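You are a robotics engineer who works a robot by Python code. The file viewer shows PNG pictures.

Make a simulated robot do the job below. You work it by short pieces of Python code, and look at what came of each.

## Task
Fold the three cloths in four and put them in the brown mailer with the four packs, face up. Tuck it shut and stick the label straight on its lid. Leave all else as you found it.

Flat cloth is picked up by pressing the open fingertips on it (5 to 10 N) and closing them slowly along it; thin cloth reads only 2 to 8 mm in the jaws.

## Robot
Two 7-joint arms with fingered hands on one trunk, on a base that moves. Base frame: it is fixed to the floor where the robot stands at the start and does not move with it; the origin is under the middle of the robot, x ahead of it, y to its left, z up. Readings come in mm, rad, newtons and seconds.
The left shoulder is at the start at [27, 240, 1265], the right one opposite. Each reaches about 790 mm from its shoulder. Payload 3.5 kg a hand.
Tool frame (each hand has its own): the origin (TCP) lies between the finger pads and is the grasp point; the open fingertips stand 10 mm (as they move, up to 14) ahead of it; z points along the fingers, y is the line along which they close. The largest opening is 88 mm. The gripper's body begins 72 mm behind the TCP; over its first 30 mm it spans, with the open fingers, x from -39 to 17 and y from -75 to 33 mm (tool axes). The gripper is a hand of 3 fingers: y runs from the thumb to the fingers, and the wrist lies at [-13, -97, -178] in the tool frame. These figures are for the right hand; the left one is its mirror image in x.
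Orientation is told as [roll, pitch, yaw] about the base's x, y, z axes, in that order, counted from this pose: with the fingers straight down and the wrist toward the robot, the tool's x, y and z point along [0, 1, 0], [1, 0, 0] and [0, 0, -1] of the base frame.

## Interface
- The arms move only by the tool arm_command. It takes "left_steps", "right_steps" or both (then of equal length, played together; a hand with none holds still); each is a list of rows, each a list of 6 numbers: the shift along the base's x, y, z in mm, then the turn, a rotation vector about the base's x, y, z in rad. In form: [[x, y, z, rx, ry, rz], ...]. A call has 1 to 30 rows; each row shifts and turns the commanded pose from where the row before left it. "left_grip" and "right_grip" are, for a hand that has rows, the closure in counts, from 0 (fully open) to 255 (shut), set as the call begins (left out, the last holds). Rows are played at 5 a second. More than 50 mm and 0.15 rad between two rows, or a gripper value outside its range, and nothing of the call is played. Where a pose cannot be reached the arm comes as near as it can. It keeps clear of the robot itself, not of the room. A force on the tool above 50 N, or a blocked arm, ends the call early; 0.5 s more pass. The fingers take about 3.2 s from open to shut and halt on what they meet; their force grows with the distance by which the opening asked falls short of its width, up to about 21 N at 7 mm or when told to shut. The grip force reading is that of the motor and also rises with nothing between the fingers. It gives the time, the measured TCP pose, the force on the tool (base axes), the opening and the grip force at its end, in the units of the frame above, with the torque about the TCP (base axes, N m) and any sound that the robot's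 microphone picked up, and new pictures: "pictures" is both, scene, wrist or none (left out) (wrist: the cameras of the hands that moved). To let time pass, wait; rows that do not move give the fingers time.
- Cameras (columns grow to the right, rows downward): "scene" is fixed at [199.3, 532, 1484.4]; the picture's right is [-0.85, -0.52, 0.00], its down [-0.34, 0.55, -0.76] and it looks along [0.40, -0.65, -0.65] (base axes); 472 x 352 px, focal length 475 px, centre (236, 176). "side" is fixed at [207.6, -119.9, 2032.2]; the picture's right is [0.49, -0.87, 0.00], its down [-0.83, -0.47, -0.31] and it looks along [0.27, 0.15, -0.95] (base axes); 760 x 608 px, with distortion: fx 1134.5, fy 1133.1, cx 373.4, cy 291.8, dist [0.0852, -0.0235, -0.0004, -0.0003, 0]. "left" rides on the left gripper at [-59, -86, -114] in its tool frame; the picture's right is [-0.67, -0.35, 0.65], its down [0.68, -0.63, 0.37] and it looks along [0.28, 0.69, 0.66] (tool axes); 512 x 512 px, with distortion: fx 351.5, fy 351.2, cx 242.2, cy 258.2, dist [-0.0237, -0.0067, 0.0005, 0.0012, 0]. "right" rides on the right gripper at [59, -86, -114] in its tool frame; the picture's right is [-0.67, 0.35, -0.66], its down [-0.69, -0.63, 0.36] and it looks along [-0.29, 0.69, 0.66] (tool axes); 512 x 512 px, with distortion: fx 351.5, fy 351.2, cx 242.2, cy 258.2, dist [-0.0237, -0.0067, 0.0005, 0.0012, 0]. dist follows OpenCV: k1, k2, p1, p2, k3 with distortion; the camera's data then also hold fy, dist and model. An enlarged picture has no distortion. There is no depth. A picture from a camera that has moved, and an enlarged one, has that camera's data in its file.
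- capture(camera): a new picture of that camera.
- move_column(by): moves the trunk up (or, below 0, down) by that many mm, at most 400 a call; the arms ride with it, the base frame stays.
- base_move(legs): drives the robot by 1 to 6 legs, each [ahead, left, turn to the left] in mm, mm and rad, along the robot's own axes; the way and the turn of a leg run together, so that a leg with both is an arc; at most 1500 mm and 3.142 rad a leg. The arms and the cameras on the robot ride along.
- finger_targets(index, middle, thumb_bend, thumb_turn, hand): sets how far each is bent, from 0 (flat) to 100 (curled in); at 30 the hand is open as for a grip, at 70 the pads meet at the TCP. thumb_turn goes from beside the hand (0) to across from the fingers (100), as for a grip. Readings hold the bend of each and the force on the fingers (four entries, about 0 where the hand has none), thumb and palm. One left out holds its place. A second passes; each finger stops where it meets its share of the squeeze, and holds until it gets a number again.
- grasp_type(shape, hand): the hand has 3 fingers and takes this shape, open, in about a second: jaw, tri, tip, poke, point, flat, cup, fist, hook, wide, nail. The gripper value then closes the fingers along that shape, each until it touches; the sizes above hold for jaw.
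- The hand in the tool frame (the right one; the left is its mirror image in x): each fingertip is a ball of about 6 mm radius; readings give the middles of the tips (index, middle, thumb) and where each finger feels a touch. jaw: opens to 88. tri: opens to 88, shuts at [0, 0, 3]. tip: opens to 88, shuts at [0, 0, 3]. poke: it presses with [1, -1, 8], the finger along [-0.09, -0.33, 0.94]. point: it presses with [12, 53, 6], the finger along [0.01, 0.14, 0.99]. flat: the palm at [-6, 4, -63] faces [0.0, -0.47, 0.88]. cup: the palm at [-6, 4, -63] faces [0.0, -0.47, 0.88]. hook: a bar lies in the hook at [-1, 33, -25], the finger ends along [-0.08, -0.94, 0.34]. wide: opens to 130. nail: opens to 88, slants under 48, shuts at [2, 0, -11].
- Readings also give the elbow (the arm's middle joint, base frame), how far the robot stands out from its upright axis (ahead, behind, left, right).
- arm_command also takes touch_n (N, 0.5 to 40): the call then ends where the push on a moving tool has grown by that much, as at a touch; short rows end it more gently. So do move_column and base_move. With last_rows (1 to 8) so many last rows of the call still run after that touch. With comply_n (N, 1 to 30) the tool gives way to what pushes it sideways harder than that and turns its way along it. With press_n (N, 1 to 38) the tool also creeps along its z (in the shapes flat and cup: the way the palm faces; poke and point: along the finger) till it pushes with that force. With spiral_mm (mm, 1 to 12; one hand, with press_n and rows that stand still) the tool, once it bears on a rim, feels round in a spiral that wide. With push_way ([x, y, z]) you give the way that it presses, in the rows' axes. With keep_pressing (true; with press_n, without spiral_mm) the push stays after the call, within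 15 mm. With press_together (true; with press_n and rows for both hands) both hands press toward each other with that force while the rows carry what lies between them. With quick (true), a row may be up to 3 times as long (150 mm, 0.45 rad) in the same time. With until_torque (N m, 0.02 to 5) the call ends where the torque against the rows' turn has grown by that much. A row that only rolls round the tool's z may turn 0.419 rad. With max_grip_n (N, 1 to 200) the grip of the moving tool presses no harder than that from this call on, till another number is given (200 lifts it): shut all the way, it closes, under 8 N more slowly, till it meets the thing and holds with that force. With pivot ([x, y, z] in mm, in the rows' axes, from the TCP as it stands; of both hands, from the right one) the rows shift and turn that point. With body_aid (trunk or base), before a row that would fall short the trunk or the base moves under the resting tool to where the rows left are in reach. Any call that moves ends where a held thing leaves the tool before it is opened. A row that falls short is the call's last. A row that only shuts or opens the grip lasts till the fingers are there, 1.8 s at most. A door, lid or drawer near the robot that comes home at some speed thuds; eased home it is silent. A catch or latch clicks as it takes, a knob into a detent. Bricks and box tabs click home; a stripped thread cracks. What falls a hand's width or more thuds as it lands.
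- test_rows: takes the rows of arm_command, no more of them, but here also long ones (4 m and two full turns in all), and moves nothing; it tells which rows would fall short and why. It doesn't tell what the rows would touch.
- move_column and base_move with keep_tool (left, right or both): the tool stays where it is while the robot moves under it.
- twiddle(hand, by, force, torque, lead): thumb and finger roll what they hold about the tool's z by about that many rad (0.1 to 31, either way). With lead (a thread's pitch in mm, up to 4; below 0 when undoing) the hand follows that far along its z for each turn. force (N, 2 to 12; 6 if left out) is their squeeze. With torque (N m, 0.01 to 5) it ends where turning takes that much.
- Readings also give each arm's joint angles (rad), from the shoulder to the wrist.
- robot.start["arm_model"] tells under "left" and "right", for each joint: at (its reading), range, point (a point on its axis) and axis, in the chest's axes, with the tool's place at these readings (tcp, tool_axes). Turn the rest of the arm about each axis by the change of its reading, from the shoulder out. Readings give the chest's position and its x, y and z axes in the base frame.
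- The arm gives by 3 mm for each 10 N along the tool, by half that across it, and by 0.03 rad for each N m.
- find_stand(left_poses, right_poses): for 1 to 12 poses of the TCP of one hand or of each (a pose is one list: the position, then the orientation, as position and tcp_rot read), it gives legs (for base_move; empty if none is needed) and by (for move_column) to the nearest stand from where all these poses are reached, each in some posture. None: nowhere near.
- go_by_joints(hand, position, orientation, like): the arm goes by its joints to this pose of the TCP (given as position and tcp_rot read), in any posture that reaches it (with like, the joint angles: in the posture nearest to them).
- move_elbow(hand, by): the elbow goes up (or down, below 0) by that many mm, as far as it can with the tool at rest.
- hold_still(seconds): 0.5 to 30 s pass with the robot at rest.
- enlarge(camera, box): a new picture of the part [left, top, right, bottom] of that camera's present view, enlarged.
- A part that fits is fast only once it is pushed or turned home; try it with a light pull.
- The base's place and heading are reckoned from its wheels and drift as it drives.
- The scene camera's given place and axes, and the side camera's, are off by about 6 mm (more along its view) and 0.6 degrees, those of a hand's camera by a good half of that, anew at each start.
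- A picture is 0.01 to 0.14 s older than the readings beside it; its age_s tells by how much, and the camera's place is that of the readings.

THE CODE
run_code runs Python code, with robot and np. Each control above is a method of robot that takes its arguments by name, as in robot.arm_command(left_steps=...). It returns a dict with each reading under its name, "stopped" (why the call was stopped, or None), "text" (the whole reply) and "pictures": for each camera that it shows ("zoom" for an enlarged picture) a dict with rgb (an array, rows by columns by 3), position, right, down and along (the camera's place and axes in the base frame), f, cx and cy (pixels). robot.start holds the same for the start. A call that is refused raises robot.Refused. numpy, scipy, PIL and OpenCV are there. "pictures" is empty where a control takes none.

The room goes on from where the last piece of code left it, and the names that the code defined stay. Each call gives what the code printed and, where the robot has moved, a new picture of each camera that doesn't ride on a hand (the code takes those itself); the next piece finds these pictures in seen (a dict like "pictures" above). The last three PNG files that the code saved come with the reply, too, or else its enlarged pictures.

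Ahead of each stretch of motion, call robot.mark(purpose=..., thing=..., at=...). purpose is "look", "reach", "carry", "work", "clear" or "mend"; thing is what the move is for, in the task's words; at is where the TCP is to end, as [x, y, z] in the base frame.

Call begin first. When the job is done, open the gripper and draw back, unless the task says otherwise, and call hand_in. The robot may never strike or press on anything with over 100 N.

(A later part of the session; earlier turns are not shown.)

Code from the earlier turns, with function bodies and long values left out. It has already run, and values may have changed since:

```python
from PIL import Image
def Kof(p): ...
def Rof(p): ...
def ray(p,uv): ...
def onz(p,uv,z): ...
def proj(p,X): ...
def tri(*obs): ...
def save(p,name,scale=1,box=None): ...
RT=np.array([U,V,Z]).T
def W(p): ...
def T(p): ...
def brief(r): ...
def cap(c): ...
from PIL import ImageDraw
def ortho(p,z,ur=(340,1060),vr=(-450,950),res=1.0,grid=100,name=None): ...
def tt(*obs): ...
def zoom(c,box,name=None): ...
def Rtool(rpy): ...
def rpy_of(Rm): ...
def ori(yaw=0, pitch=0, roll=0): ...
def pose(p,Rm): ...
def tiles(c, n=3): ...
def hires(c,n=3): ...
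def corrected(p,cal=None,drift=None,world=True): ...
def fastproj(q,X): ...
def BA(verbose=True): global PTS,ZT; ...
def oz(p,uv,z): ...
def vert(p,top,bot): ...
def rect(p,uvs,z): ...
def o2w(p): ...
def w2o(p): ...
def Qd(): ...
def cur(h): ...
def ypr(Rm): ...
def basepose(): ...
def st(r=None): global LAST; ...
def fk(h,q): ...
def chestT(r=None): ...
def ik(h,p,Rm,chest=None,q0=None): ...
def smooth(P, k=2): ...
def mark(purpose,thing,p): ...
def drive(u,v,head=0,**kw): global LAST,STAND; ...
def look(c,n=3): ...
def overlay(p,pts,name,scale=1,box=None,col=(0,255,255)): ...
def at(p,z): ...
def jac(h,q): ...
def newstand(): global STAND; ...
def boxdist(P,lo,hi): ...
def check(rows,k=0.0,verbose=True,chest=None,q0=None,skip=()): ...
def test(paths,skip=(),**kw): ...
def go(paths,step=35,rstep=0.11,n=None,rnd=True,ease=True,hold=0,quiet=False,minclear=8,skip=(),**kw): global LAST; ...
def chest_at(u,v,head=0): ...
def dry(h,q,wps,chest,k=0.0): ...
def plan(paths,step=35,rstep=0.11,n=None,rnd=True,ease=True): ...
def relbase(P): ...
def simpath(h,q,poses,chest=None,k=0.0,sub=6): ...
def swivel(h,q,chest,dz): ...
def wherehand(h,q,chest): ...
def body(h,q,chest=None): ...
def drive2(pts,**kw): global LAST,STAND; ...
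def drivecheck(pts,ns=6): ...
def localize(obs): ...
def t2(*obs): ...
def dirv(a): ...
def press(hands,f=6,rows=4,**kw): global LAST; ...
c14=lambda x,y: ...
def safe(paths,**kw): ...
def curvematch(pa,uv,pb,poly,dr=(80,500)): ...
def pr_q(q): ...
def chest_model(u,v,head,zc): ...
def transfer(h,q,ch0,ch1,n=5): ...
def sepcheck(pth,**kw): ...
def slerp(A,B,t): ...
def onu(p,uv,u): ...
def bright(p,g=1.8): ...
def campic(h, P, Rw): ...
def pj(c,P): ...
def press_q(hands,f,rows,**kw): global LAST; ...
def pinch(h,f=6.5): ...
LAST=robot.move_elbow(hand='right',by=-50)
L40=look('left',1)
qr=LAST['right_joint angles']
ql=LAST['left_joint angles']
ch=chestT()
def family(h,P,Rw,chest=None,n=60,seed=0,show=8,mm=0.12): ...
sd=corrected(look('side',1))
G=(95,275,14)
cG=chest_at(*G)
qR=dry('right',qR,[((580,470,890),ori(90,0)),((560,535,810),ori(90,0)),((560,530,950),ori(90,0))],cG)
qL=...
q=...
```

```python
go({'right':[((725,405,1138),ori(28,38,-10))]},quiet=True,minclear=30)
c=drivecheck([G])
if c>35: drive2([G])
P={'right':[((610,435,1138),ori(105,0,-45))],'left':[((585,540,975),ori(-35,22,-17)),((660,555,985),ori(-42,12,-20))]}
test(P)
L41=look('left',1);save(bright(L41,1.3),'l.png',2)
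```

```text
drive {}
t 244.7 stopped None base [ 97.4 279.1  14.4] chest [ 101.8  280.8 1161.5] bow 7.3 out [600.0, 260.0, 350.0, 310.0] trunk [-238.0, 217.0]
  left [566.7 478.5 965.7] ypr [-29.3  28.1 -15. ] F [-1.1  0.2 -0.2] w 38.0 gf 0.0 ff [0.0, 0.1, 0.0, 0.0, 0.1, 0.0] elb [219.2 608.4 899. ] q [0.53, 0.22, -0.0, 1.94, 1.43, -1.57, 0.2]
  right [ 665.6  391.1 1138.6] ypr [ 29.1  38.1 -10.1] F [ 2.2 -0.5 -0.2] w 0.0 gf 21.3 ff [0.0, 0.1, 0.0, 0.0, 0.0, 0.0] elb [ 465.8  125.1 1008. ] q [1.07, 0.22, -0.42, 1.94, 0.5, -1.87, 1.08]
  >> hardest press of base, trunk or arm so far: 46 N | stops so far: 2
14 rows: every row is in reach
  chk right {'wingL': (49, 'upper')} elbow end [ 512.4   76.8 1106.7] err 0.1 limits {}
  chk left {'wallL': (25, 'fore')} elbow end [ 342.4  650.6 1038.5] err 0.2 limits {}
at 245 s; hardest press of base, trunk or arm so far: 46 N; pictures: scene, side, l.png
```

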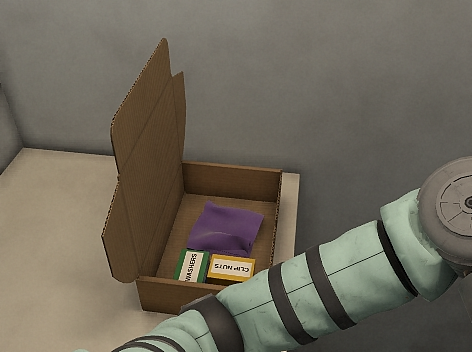

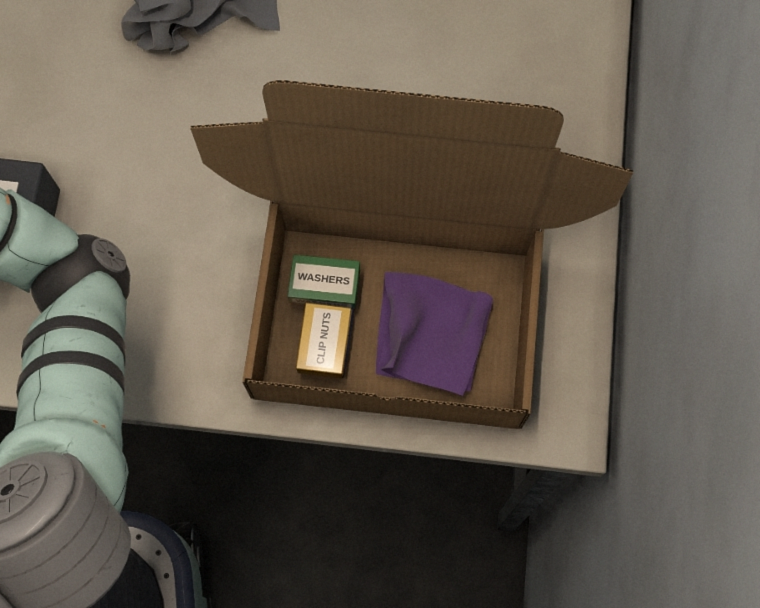

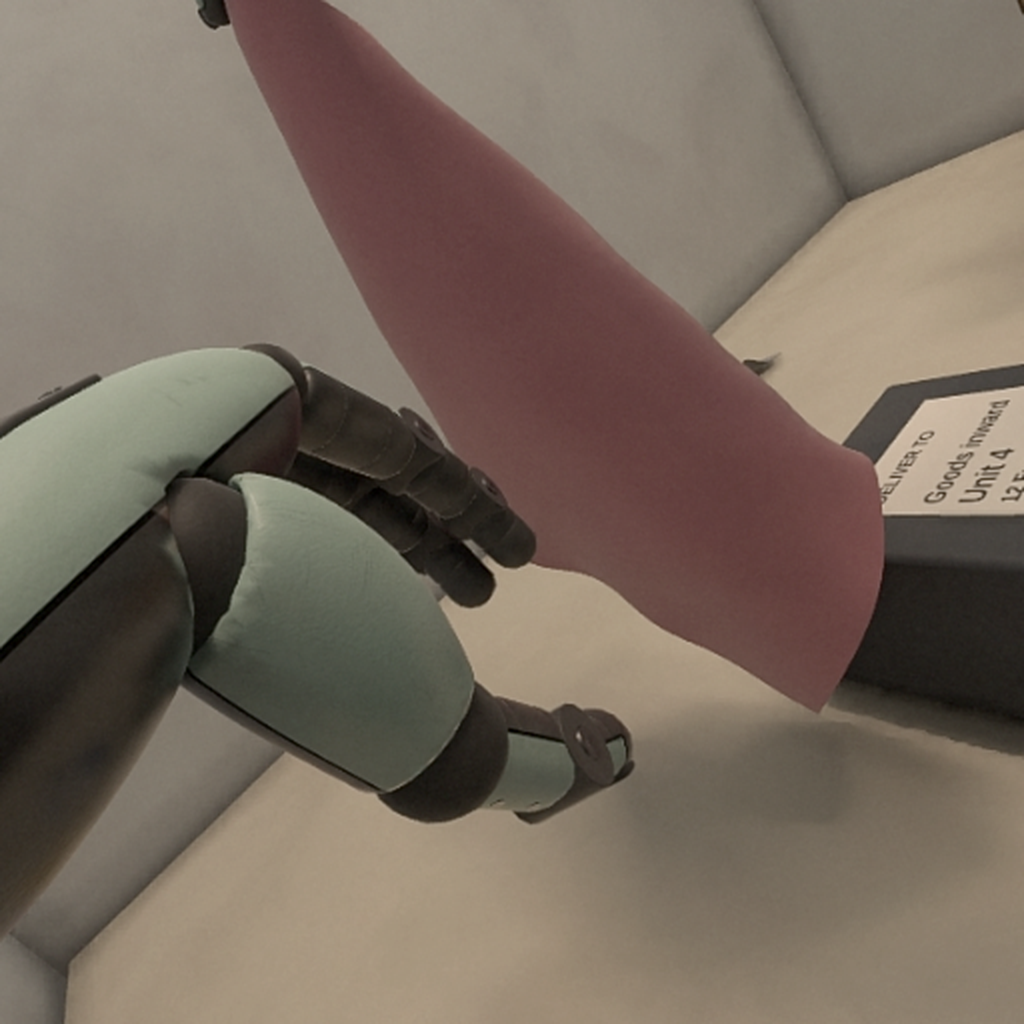

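```python
mark('reach','pink cloth, second corner',(655,485,920))
R0=cur('right')[1];R1=ori(105,0,-45)
go({'right':[((645,410,1138),slerp(R0,R1,.5))],'left':[((595,535,975),ori(-28,22,-8))]},minclear=30,rstep=.12)
test({'right':[((610,435,1138),R1)],'left':[((660,550,985),ori(-38,12,-12))]})
L42=look('left',1);save(bright(L42,1.3),'l.png',2)
```

```text
t 247.3 stopped None base [ 97.6 279.2  14.4] chest [ 103.9  281.3 1161.4] bow 7.4 out [600.0, 260.0, 380.0, 360.0] trunk [-238.0, 217.0]
  left [595.9 535.3 975.3] ypr [-28.   22.   -7.9] F [ 0.3 -0.5 -0.7] w 38.0 gf 0.0 ff [0.0, 0.0, 0.0, 0.0, 0.0, 0.1] elb [245.1 645.2 928. ] q [0.65, 0.35, 0.01, 1.84, 1.42, -1.64, 0.24]
  right [ 645.9  409.8 1137.7] ypr [ 72.7  24.2 -35.7] F [ 3.2 -0.3 -0.1] w 0.0 gf 20.7 ff [0.0, 0.0, 0.1, 0.0, 0.1, 0.0] elb [ 494.5   76.6 1050. ] q [1.17, 0.45, -0.49, 1.95, 0.94, -1.64, 0.5]
  >> left joints allow a turn about the tool's z of: [4.363, -1.571] | right joints allow a turn about the tool's z of: [1.571, -4.712] | hardest press of base, trunk or arm so far: 46 N | stops so far: 2
8 rows: every row is in reach
  chk right {'wingL': (47, 'upper')} elbow end [ 513.9   78.4 1104.3] err 0.3 limits {}
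  chk left {'wallL': (51, 'fore')} elbow end [ 328.   650.3 1010.2] err 0.3 limits {}
at 248 s; hardest press of base, trunk or arm so far: 46 N; pictures: scene, side, l.png
```

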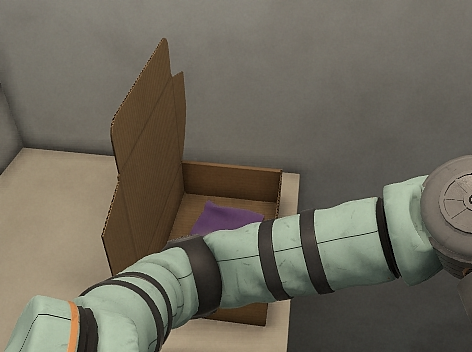

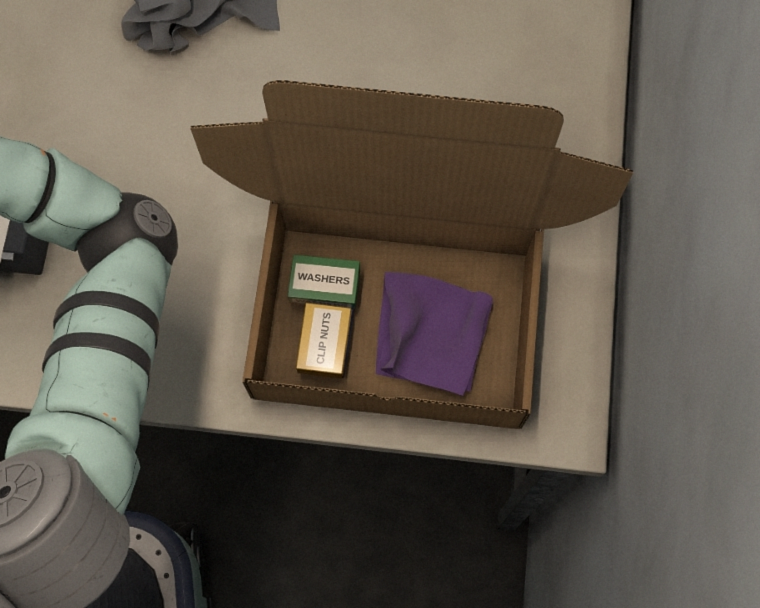

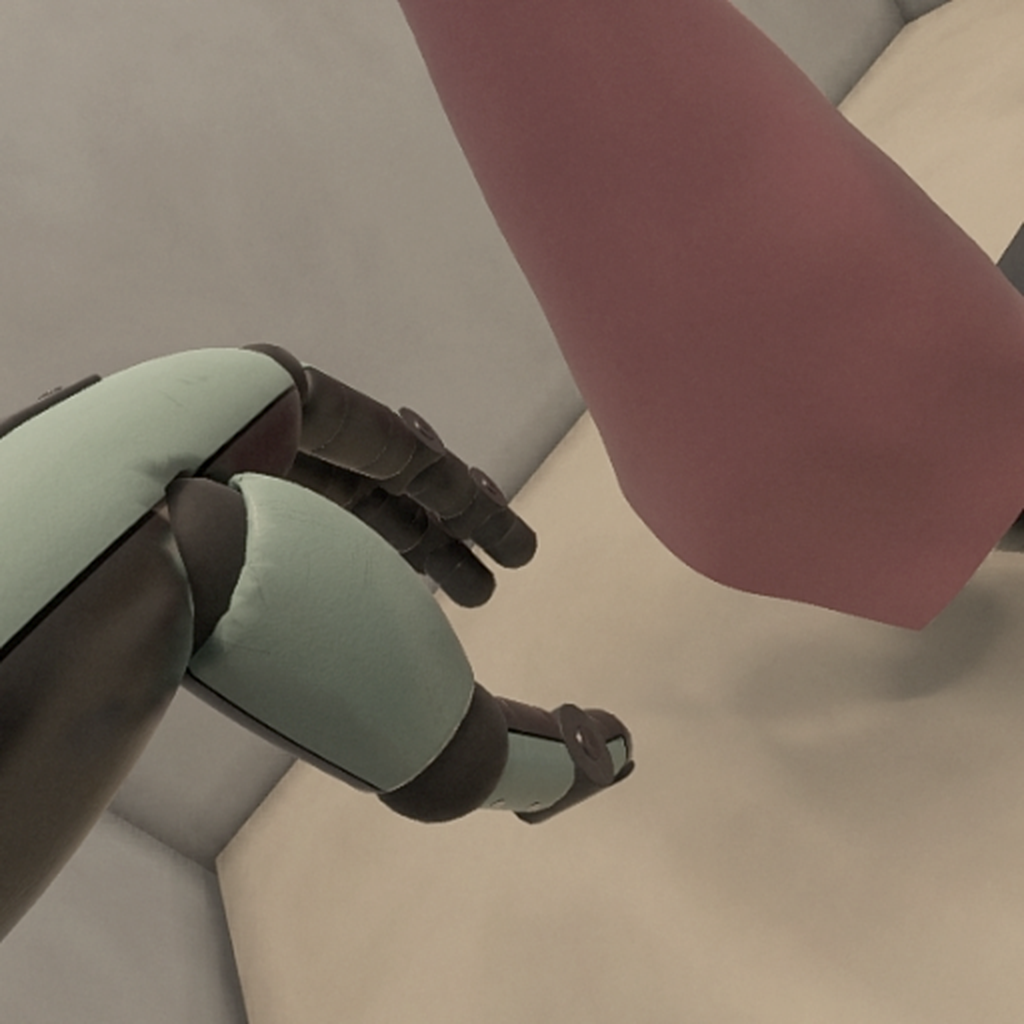

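```python
go({'right':[((612,432,1138),R1)],'left':[((660,550,985),ori(-38,12,-12))]},minclear=30,rstep=.12,hold=2)
L43=look('left',1);save(bright(L43,1.3),'l.png',2);R43=look('right',1);save(bright(R43,1.3),'r.png',1.5)
```

```text
t 252.2 stopped None base [ 97.6 279.2  14.4] chest [ 104.5  281.4 1161.4] bow 7.4 out [660.0, 260.0, 370.0, 370.0] trunk [-238.0, 217.0]
  left [660.2 549.7 984.9] ypr [-38.1  11.8 -12.2] F [ 0.7 -0.6 -0.4] w 38.0 gf 0.0 ff [0.1, 0.1, 0.0, 0.1, 0.1, 0.0] elb [ 326.4  650.8 1011. ] q [1.01, 0.39, -0.03, 1.26, 1.66, -1.8, 0.09]
  right [ 611.9  432.4 1138.4] ypr [105.1  -0.  -44.9] F [ 4.  -0.8 -0.3] w 0.0 gf 20.7 ff [0.1, 0.0, 0.0, 0.0, 0.0, 0.1] elb [ 513.    74.3 1108. ] q [1.34, 0.53, -0.58, 1.84, 1.44, -1.62, -0.08]
  >> left joints allow a turn about the tool's z of: [0.873, -2.793] | right joints allow a turn about the tool's z of: [2.094, -4.189] | hardest press of base, trunk or arm so far: 46 N | stops so far: 2
at 253 s; hardest press of base, trunk or arm so far: 46 N; pictures: scene, side, l.png, r.png
```

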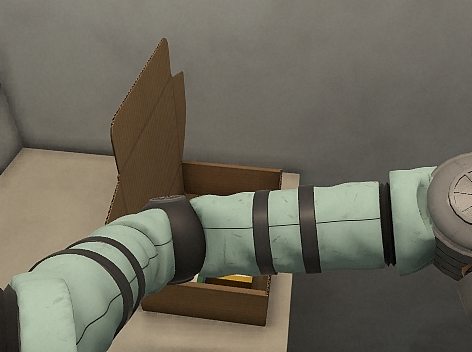

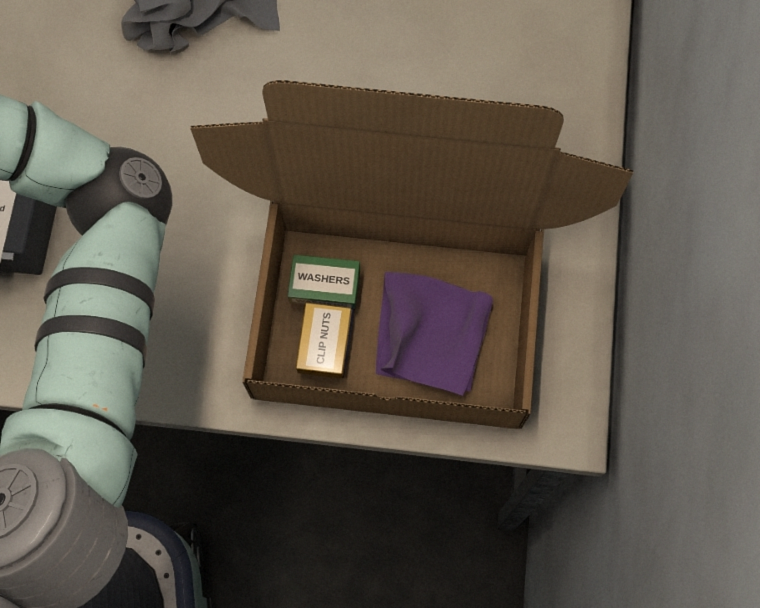

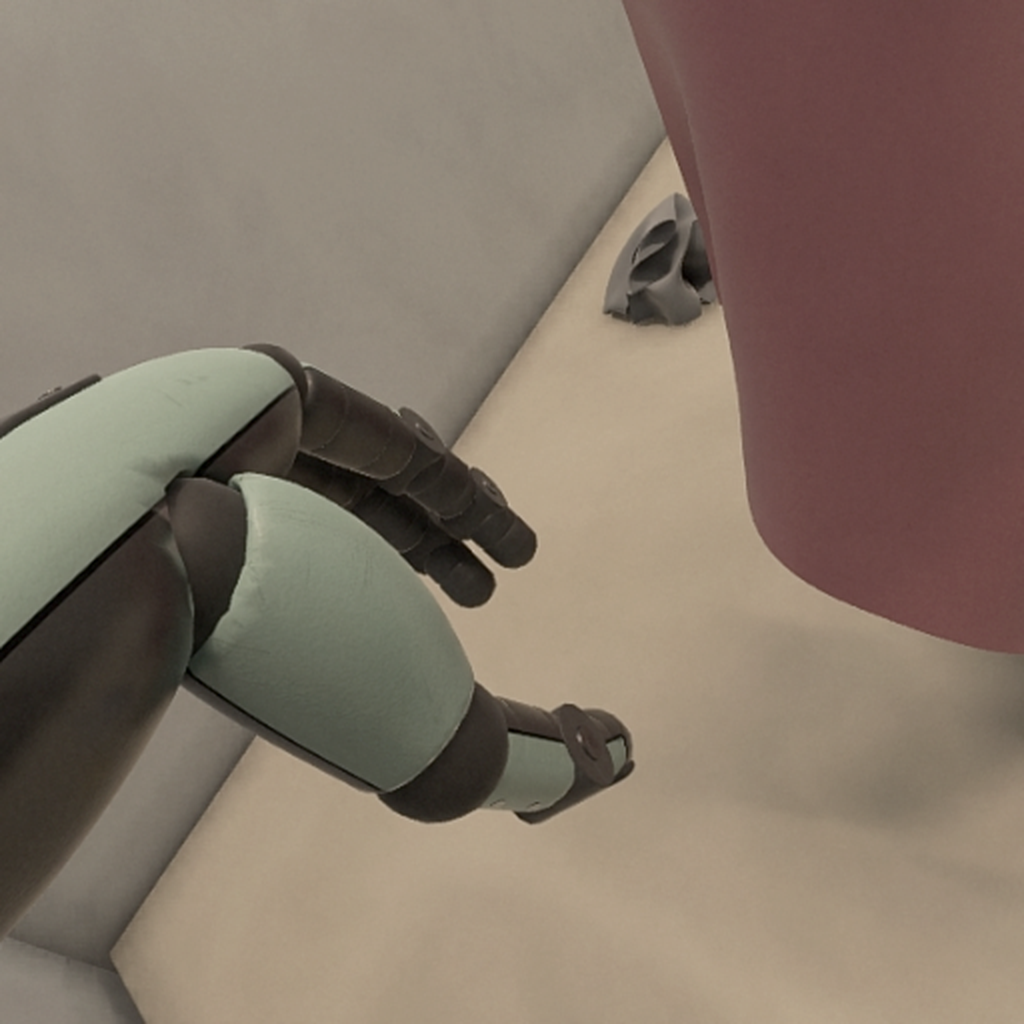

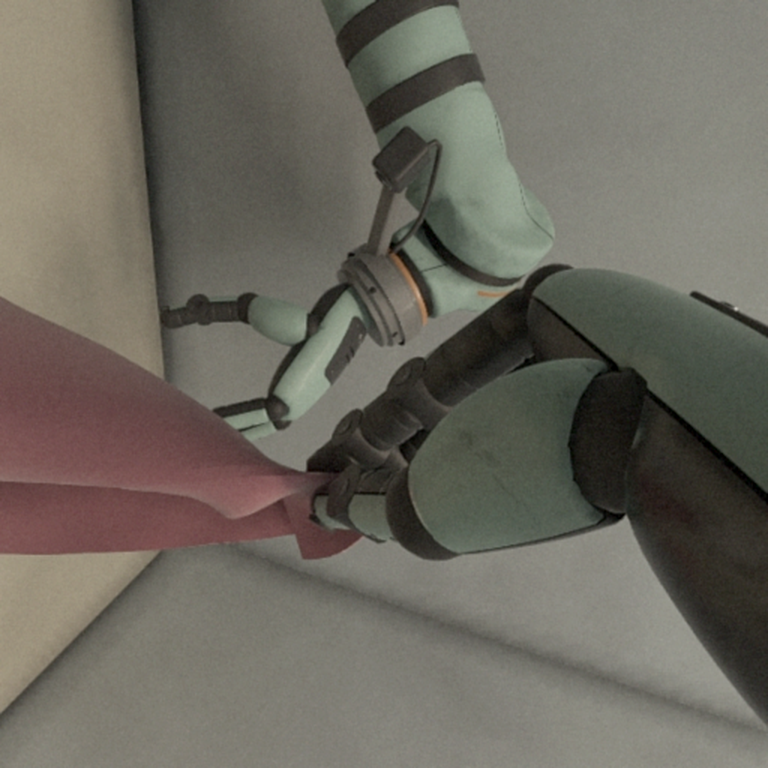

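```python
L44=look('left',3);R44=look('right',3)
save(bright(L44,1.6),'l.png',1,(800,0,1536,1100));save(bright(R44,1.6),'r.png',1,(0,500,900,1250))
print(T(corrected(L44)['position']),T(corrected(R44)['position']))
```

```text
[ 559.5  593.3 1086.8] [ 520.   325.2 1178.4]
at 255 s; hardest press of base, trunk or arm so far: 46 N; pictures: l.png, r.png
```

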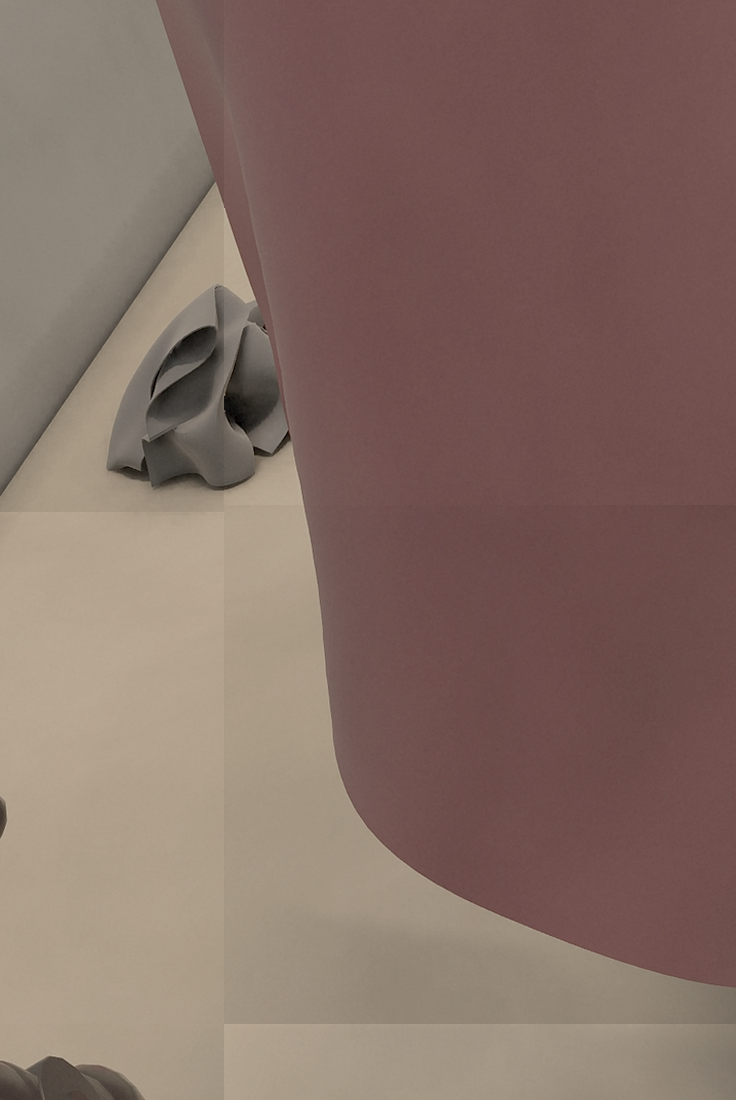

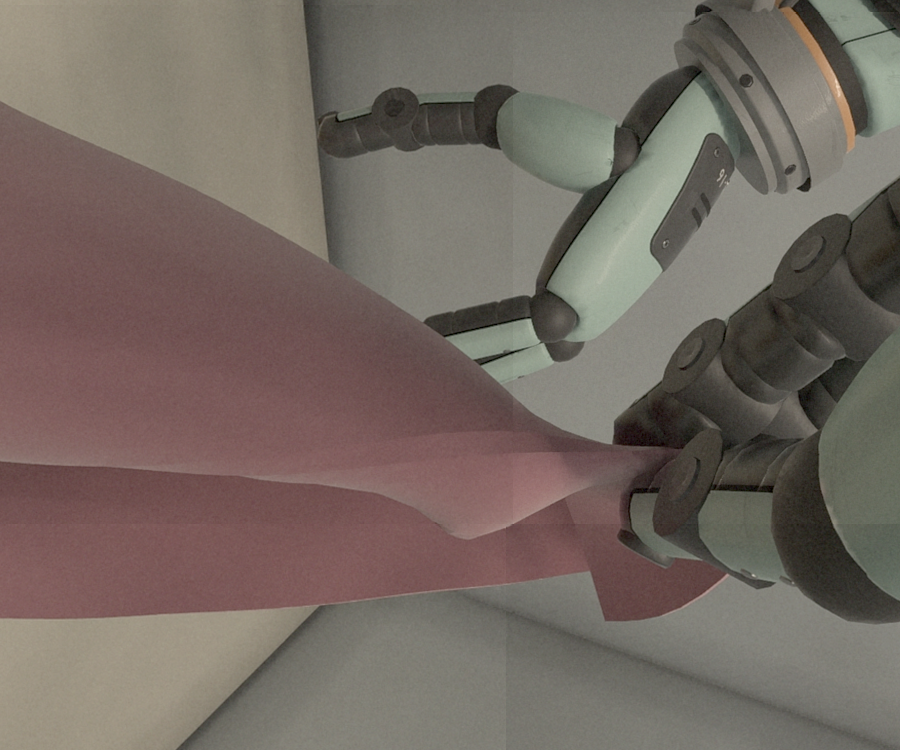

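```python
poly=[(590,1072),(460,1088),(320,1103),(160,1113),(0,1118),(-200,1120),(-400,1120)]
for uv in [(957,0),(1015,180),(1058,305),(1087,420)]: print(curvematch(L44,uv,R44,poly))
Rc=corrected(R44);Lc=corrected(L44)
for uv in [(0,1118),(0,962),(0,600)]: print([np.round(oz(Rc,uv,z)) for z in(1080,1040,1000)])
for uv in [(1135,760),(1250,900),(1535,985)]: print([np.round(oz(Lc,uv,z)) for z in(920,880,850)])
L41c=corrected(L41);L40c=corrected(L40)
print([np.round(oz(L40c,np.array((757,655))/2,z)) for z in (810,820,830)],[np.round(oz(L41c,np.array((820,712))/2,z)) for z in (815,830,845)])
```

```text
(array([ 661.1,  417.9, 1052.8]), 0.6)
(array([ 668.8,  410.7, 1021.7]), 0.7)
(array([674.9, 404.6, 993.6]), 1.3)
(array([683.4, 399.1, 962.9]), 1.5)
[array([ 615.,  381., 1080.]), array([ 653.,  403., 1040.]), array([ 692.,  426., 1000.])]
[array([ 597.,  385., 1080.]), array([ 628.,  410., 1040.]), array([ 659.,  434., 1000.])]
[array([ 559.,  395., 1080.]), array([ 575.,  424., 1040.]), array([ 591.,  452., 1000.])]
[array([667., 462., 920.]), array([692., 430., 880.]), array([712., 406., 850.])]
[array([635., 492., 920.]), array([653., 468., 880.]), array([666., 450., 850.])]
[array([593., 501., 920.]), array([601., 479., 880.]), array([607., 462., 850.])]
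[array([736., 368., 810.]), array([726., 376., 820.]), array([715., 384., 830.])] [array([627., 380., 815.]), array([614., 390., 830.]), array([601., 400., 845.])]
at 255 s; hardest press of base, trunk or arm so far: 46 N; pictures: none, as the robot has not moved
```

```python
qr=LAST['right_joint angles'];ql=LAST['left_joint angles'];ch=chestT()
for P_,R_ in [((560,440,1135),ori(200,0,-45)),((560,440,1135),ori(200,-25,-45)),((560,440,1135),ori(200,-45,-45)),((540,440,1135),ori(220,-35,-45)),((560,440,1135),ori(200,-45,-20))]:
    print(P_,ypr(R_));q=dry('right',qr,[(P_,R_)],ch);print(np.round(q,2))
    Rt=RT.T@R_;d=(Rt[:,0]+Rt[:,2])/2**.5;print('   d',np.round(d,2).tolist(),'n',np.round(Rt[:,1],2).tolist())
```

```text
(560, 440, 1135) [-160.   -0.  -45.]
  right {'wingL': (45, 'upper')} elbows [[496.0, 180.0, 1121.0]] err 38.9 lim {5: np.float64(0.11)}
[ 1.5  0.2 -0.2  0.9  2.8 -2.6 -1.2]
   d [-0.0, 0.0, -1.0] n [-0.94, -0.34, 0.0]
(560, 440, 1135) [-160.  -25.  -45.]
  right {'wingL': (46, 'upper')} elbows [[518.0, 118.0, 1155.0]] err 0.2 lim {}
[ 1.5  0.5 -0.6  1.3  2.7 -2.2 -1.6]
   d [0.4, 0.14, -0.91] n [-0.85, -0.31, -0.42]
(560, 440, 1135) [-160.  -45.  -45.]
  right {'wingL': (46, 'upper')} elbows [[519.0, 91.0, 1136.0]] err 0.1 lim {}
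[ 1.4  0.5 -0.6  1.6  2.3 -2.  -1.8]
   d [0.66, 0.24, -0.71] n [-0.66, -0.24, -0.71]
(540, 440, 1135) [-140.  -35.  -45.]
  right {'wingL': (44, 'upper')} elbows [[518.0, 122.0, 1160.0]] err 0.1 lim {5: np.float64(0.09)}
[ 1.6  0.5 -0.7  1.3  2.8 -2.4 -1.9]
   d [0.44, 0.37, -0.82] n [-0.63, -0.53, -0.57]
(560, 440, 1135) [-160.  -45.  -20.]
  right {'wingL': (55, 'upper')} elbows [[518.0, 121.0, 1192.0]] err 0.1 lim {}
[ 1.7  0.5 -0.8  1.6  2.3 -2.2 -1.3]
   d [0.75, -0.18, -0.64] n [-0.66, -0.24, -0.71]
at 255 s; hardest press of base, trunk or arm so far: 46 N; pictures: none, as the robot has not moved
```

```python
P={'right':[((590,432,1138),ori(155,-15,-45)),((560,430,1135),ori(205,-32,-45))]}
test(P)
go(P,minclear=30,rstep=.12,hold=3)
L45=look('left',1);save(bright(L45,1.3),'l.png',2);R45=look('right',1);save(bright(R45,1.3),'r.png',1.5)
```

```text
18 rows: every row is in reach
  chk right {'wingL': (48, 'upper')} elbow end [ 518.1  110.5 1143.5] err 0.2 limits {}
t 259.6 stopped None base [ 97.6 279.2  14.4] chest [ 104.7  281.6 1161.4] bow 7.4 out [660.0, 260.0, 370.0, 340.0] trunk [-238.0, 217.0]
  left [660.2 549.9 984.6] ypr [-38.   11.9 -12.1] F [ 0.7 -0.6 -0.3] w 38.0 gf 0.2 ff [0.1, 0.0, 0.1, 0.0, 0.0, 0.1] elb [ 326.   649.8 1011. ] q [1.01, 0.39, -0.03, 1.26, 1.66, -1.8, 0.09]
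  right [ 559.6  429.8 1133.9] ypr [-155.1  -31.9  -45.2] F [ 3.   2.1 -0.1] w 0.0 gf 20.3 ff [0.1, 0.1, 0.1, 0.0, 0.1, 0.0] elb [ 516.5  106.4 1146. ] q [1.49, 0.48, -0.56, 1.37, 2.64, -2.26, -1.7]
  >> right joints allow a turn about the tool's z of: [2.443, -1.92] | hardest press of base, trunk or arm so far: 46 N | stops so far: 2
at 260 s; hardest press of base, trunk or arm so far: 46 N; pictures: scene, side, l.png, r.png
```

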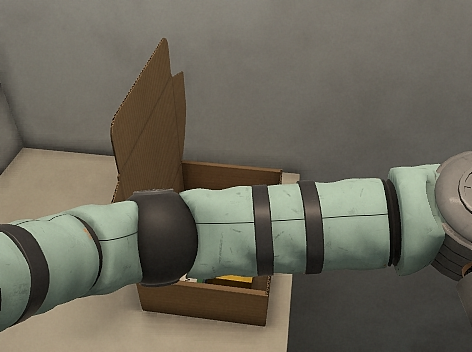

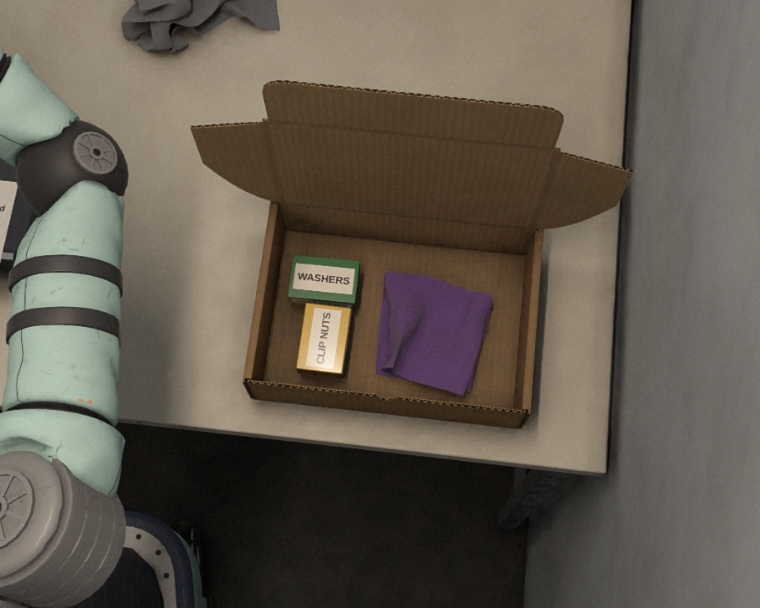

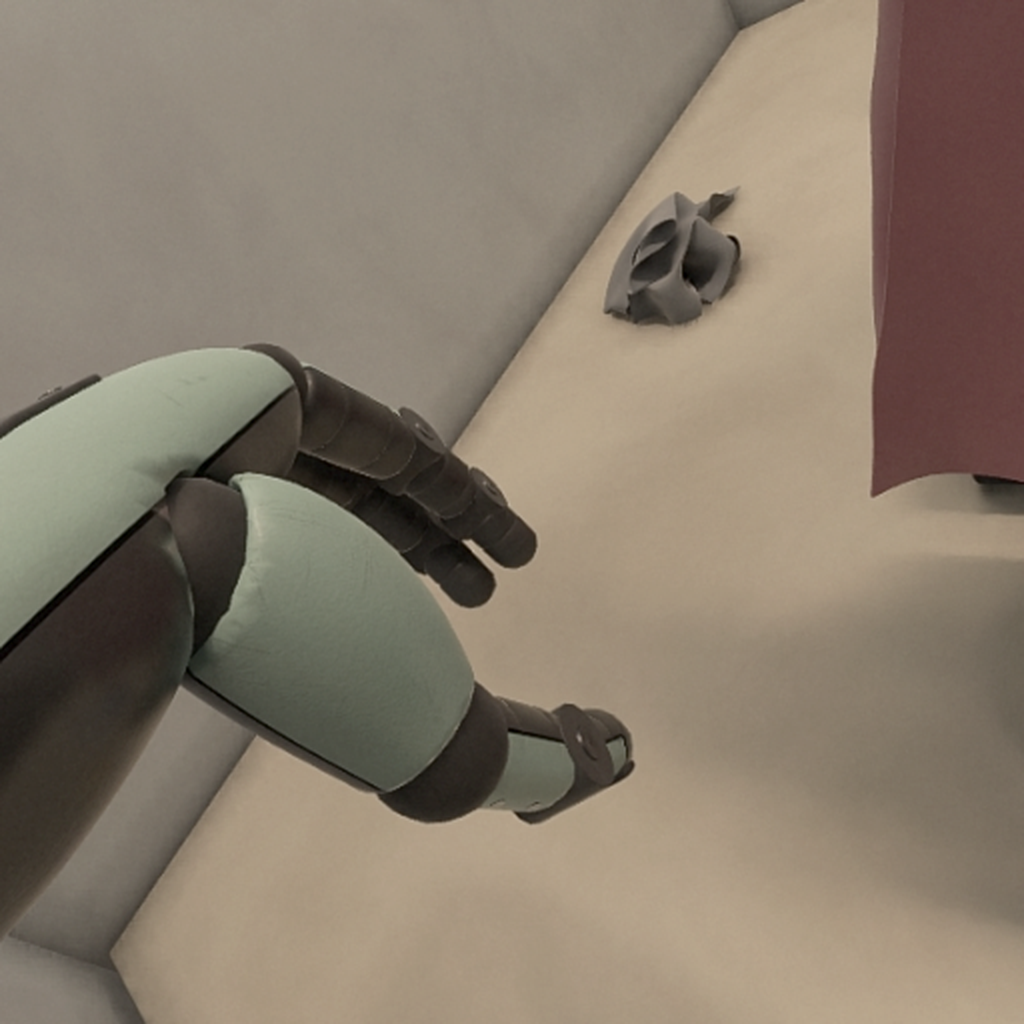

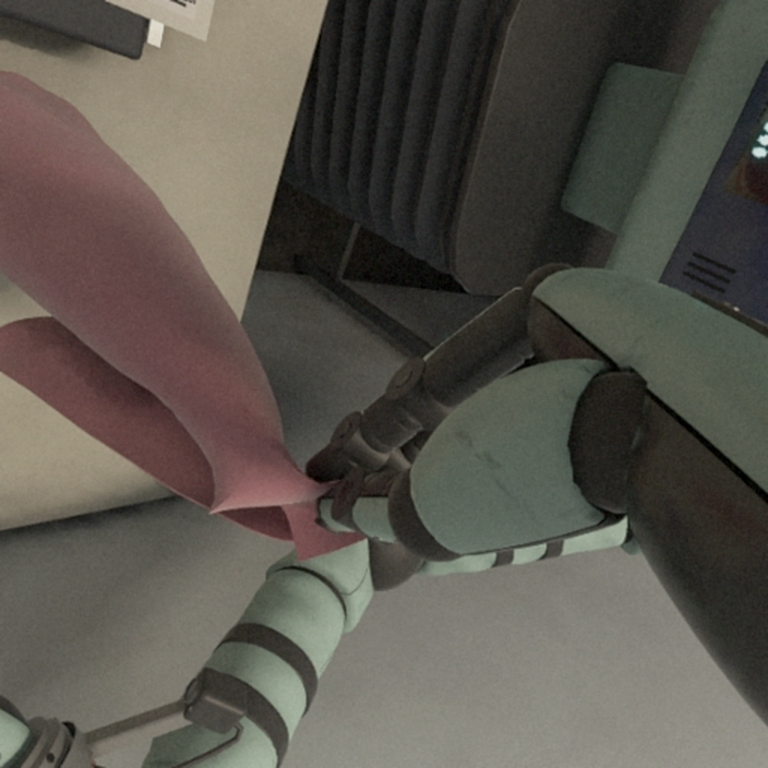

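```python
L46=look('left',1);R46=look('right',1)
save(bright(L46,1.5),'l.png',3,(300,0,512,330));save(bright(R46,1.5),'r.png',3,(0,130,260,400))
print(T(corrected(L46)['position']),T(corrected(R46)['position']))
```

```text
[ 559.6  593.4 1086.8] [ 651.3  345.  1210.1]
at 262 s; hardest press of base, trunk or arm so far: 46 N; pictures: l.png, r.png
```

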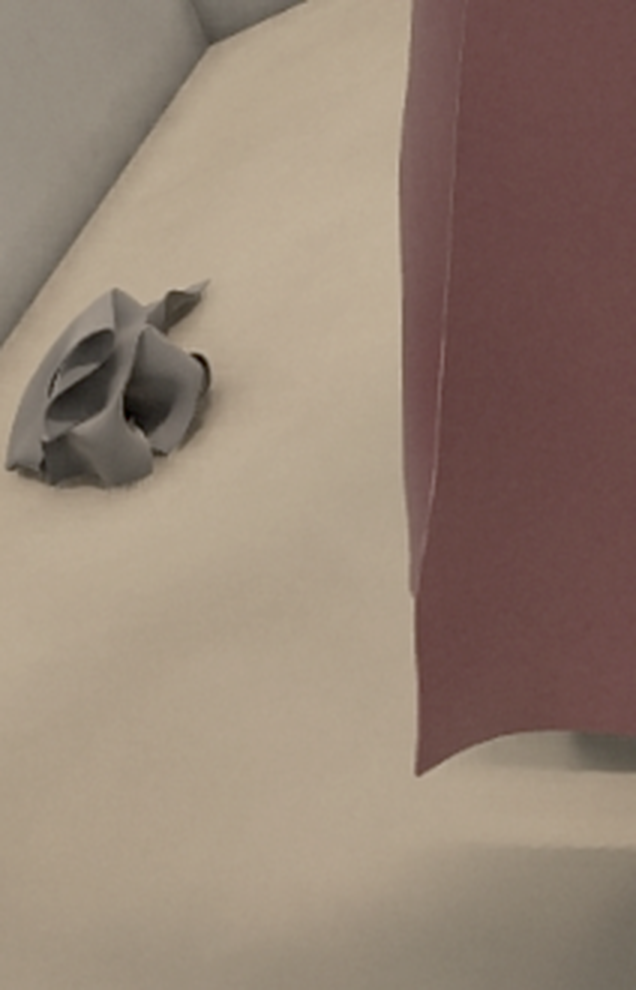

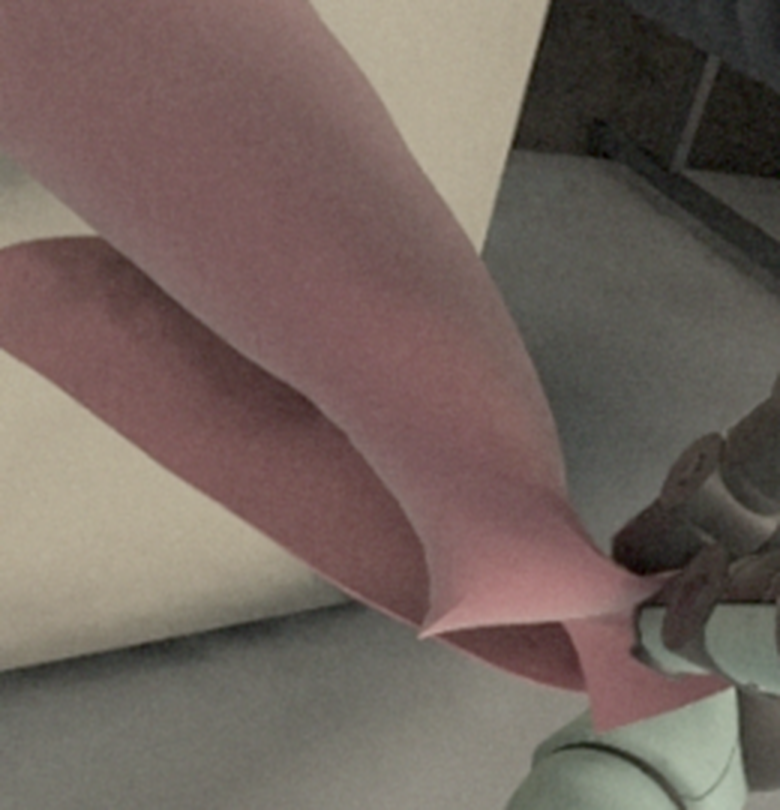

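```python
fl=lambda x,y:(300+(x+.5)/3-.5,(y+.5)/3-.5);fr=lambda x,y:((x+.5)/3-.5,130+(y+.5)/3-.5)
polyE=[fr(*p) for p in [(585,690),(500,672),(420,632),(300,560),(180,478),(80,402),(0,345),(-120,262)]]
polyB=[fr(*p) for p in [(105,238),(50,238),(0,250),(-60,275),(-120,300)]]
for p in [(462,0),(450,230),(435,480),(416,600),(417,775)]: print(p,curvematch(L46,fl(*p),R46,polyE))
for p in [(417,775),(450,755),(490,738),(550,730),(630,734)]: print('bot',p,curvematch(L46,fl(*p),R46,polyB))
Lc=corrected(L46);print([np.round(oz(Lc,fl(417,775),z)) for z in (900,910,920,930)])
```

```text
(462, 0) (array([ 593.1,  472.1, 1047.1]), 0.1)
(450, 230) (array([ 598.4,  474.7, 1026.9]), 0.3)
(435, 480) (array([605.7, 478.9, 998.1]), 0.0)
(416, 600) (array([612. , 480.6, 979.9]), 0.2)
(417, 775) (array([617.1, 487.9, 950.8]), 0.1)
bot (417, 775) (array([619.2, 484.1, 945.9]), 0.3)
bot (450, 755) (array([614.9, 481. , 947.2]), 0.1)
bot (490, 738) (array([609.9, 478. , 947.8]), 0.1)
bot (550, 730) (array([602.7, 475.2, 946.4]), 0.1)
bot (630, 734) (array([593.2, 474. , 944.2]), 0.3)
[array([639., 449., 900.]), array([634., 456., 910.]), array([630., 464., 920.]), array([626., 472., 930.])]
at 262 s; hardest press of base, trunk or arm so far: 46 N; pictures: none, as the robot has not moved
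```

```python
RB=ori(-52,0,-35)
P={'left':[((650,510,975),RB),((636,496,972),RB)]}
test(P)
go(P,minclear=25)
L47=look('left',1);R47=look('right',1)
c=corrected(L47);im=Image.fromarray(bright(L47,1.4)).resize((1024,1024));d=ImageDraw.Draw(im)
for X in [(618,486,948),(605.7,479,998),(596.5,475.5,969),(593,474,944)]:
    u,v=pj(c,X)*2;d.ellipse([u-4,v-4,u+4,v+4],outline=(0,255,255))
im.save('l.png');save(bright(R47,1.4),'r.png',1.5)
```

```text
7 rows: every row is in reach
  chk left {'wallL': (51, 'fore')} elbow end [ 381.3  606.7 1080.8] err 0.2 limits {}
t 264.3 stopped None base [ 97.6 279.2  14.4] chest [ 104.9  281.4 1161.4] bow 7.4 out [700.0, 260.0, 310.0, 340.0] trunk [-238.0, 217.0]
  left [635.9 496.1 971.9] ypr [-52.    0.1 -35.1] F [ 0.3 -0.1  0.4] w 38.0 gf 0.0 ff [0.1, 0.0, 0.0, 0.0, 0.0, 0.0] elb [ 376.7  607.4 1078. ] q [1.29, 0.3, -0.09, 0.66, 2.04, -2.19, 0.18]
  right [ 559.7  429.6 1133.8] ypr [-155.2  -31.9  -45.2] F [ 1.7  1.6 -1.4] w 0.0 gf 20.5 ff [0.0, 0.0, 0.0, 0.0, 0.1, 0.1] elb [ 516.1  105.5 1146. ] q [1.49, 0.48, -0.56, 1.37, 2.64, -2.26, -1.7]
  >> left joints allow a turn about the tool's z of: [0.175, -2.269] | hardest press of base, trunk or arm so far: 46 N | stops so far: 2
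Traceback (most recent call last):
  File "code149", line 6, in <module>
    c=corrected(L47);im=Image.fromarray(bright(L47,1.4)).resize((1024,1024));d=ImageDraw.Draw(im)
                        ~~~~~~~~~~~~~~~^^^^^^^^^^^^^^^^^
AttributeError: 'dict' object has no attribute '__array_interface__'
at 265 s; hardest press of base, trunk or arm so far: 46 N; pictures: scene, side
```

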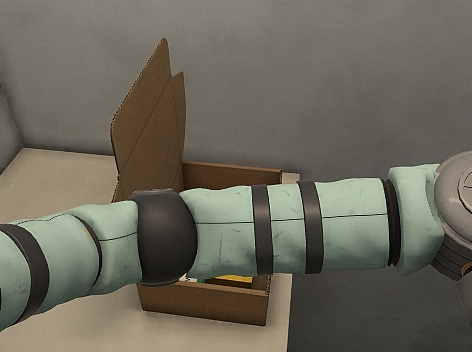

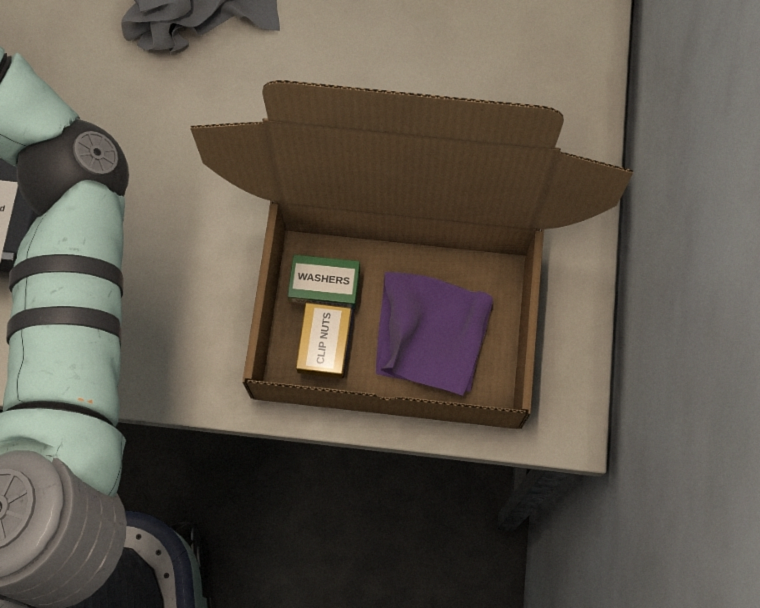

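```python
def marks(p,Xs,name,g=1.4,sc=2):
    c=corrected(p);a=bright(p,g)['rgb'];im=Image.fromarray(a).resize((int(a.shape[1]*sc),int(a.shape[0]*sc)),Image.LANCZOS);d=ImageDraw.Draw(im)
    for X in Xs:
        u,v=(fastproj(c,RT@np.array(X,float))+.5)*sc;d.ellipse([u-4,v-4,u+4,v+4],outline=(0,255,255))
    im.save(name)
L47=look('left',1);R47=look('right',1)
marks(L47,[(618,486,948),(605.7,479,998),(596.5,475.5,969),(593,474,944)],'l.png');save(bright(R47,1.4),'r.png',1.5)
```

```text
at 266 s; hardest press of base, trunk or arm so far: 46 N; pictures: l.png, r.png
```

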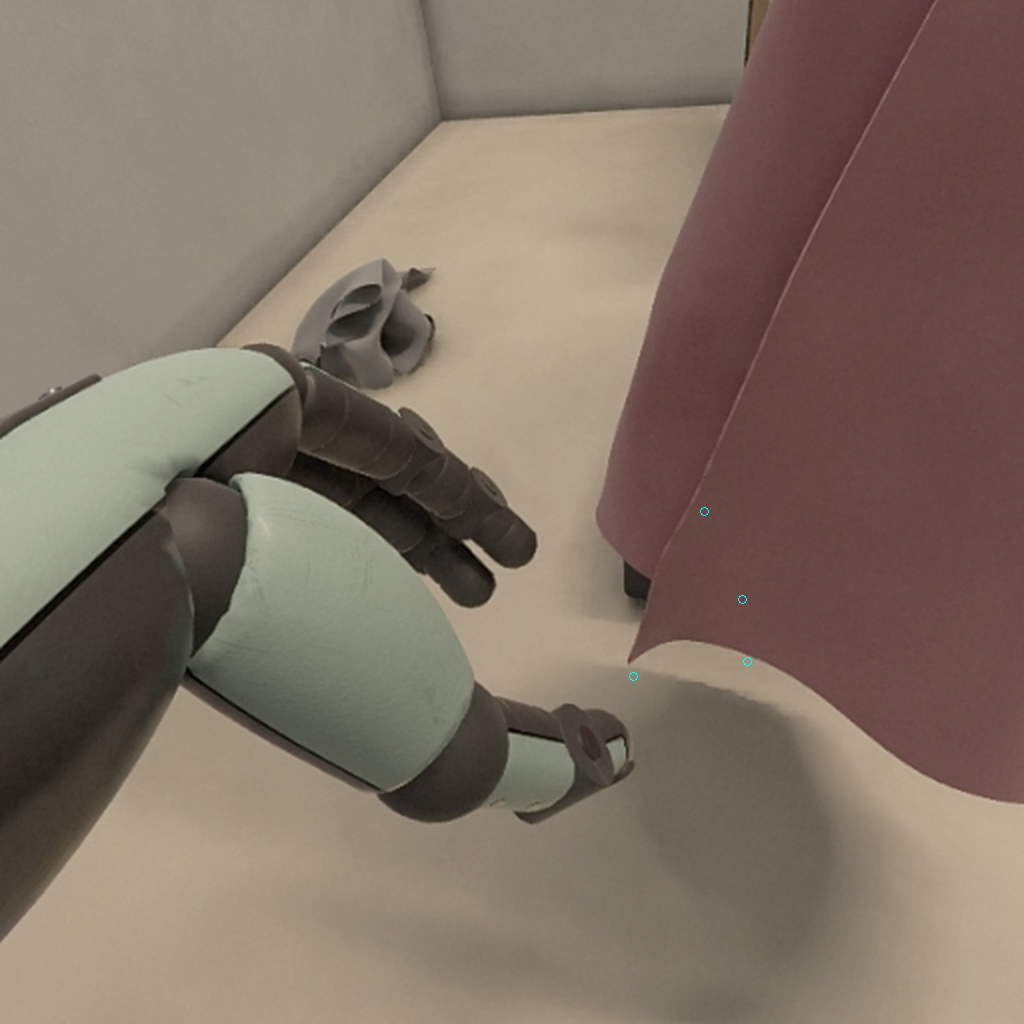

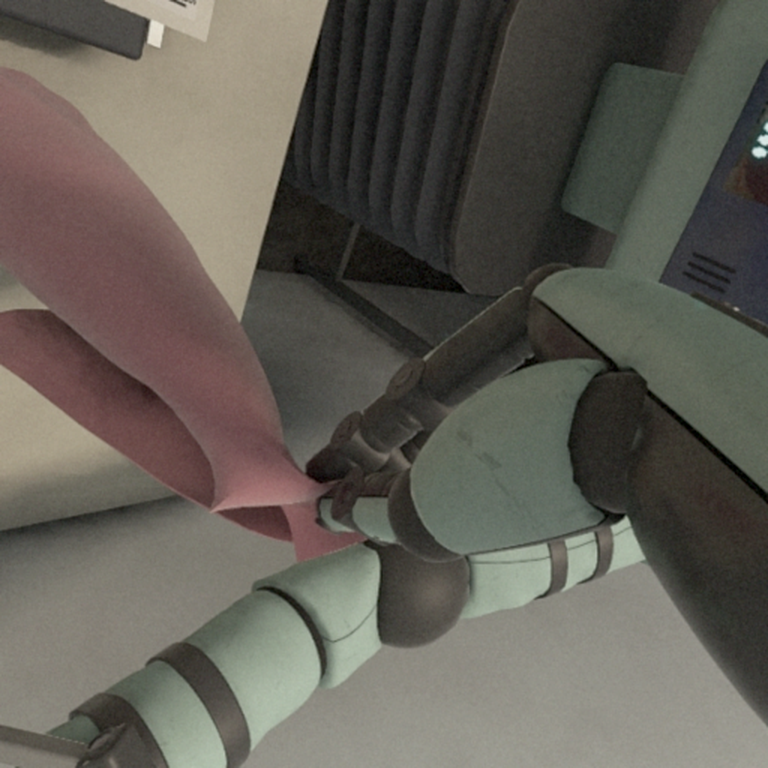

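```python
go({'left':[((599,474,968),RB)]},n=3,ease=False,quiet=True)
go({'left':[((599,474,968),RB)]},n=7,ease=False,left_grip=255)
L48=look('left',1);R48=look('right',1);save(bright(L48,1.4),'l.png',2);save(bright(R48,1.4),'r.png',1.5)
```

```text
t 269.9 stopped None base [ 97.6 279.2  14.4] chest [ 104.8  281.4 1161.4] bow 7.4 out [660.0, 260.0, 330.0, 340.0] trunk [-238.0, 217.0]
  left [599.2 473.9 968. ] ypr [-51.9   0.1 -34.9] F [-0.6  0.1 -0.2] w 0.0 gf 21.4 ff [0.0, 0.0, 0.1, 0.0, 0.0, 0.0] elb [ 349.   616.5 1023. ] q [1.1, 0.3, -0.11, 1.06, 2.1, -2.24, 0.43]
  right [ 559.8  429.5 1133.8] ypr [-155.2  -31.9  -45.2] F [ 2.   0.9 -0.6] w 0.0 gf 20.8 ff [0.0, 0.0, 0.1, 0.1, 0.1, 0.0] elb [ 516.5  106.4 1146. ] q [1.49, 0.48, -0.56, 1.37, 2.64, -2.26, -1.7]
  >> left joints allow a turn about the tool's z of: [0.524, -2.443] | hardest press of base, trunk or arm so far: 46 N | stops so far: 2
at 270 s; hardest press of base, trunk or arm so far: 46 N; pictures: scene, side, l.png, r.png
```

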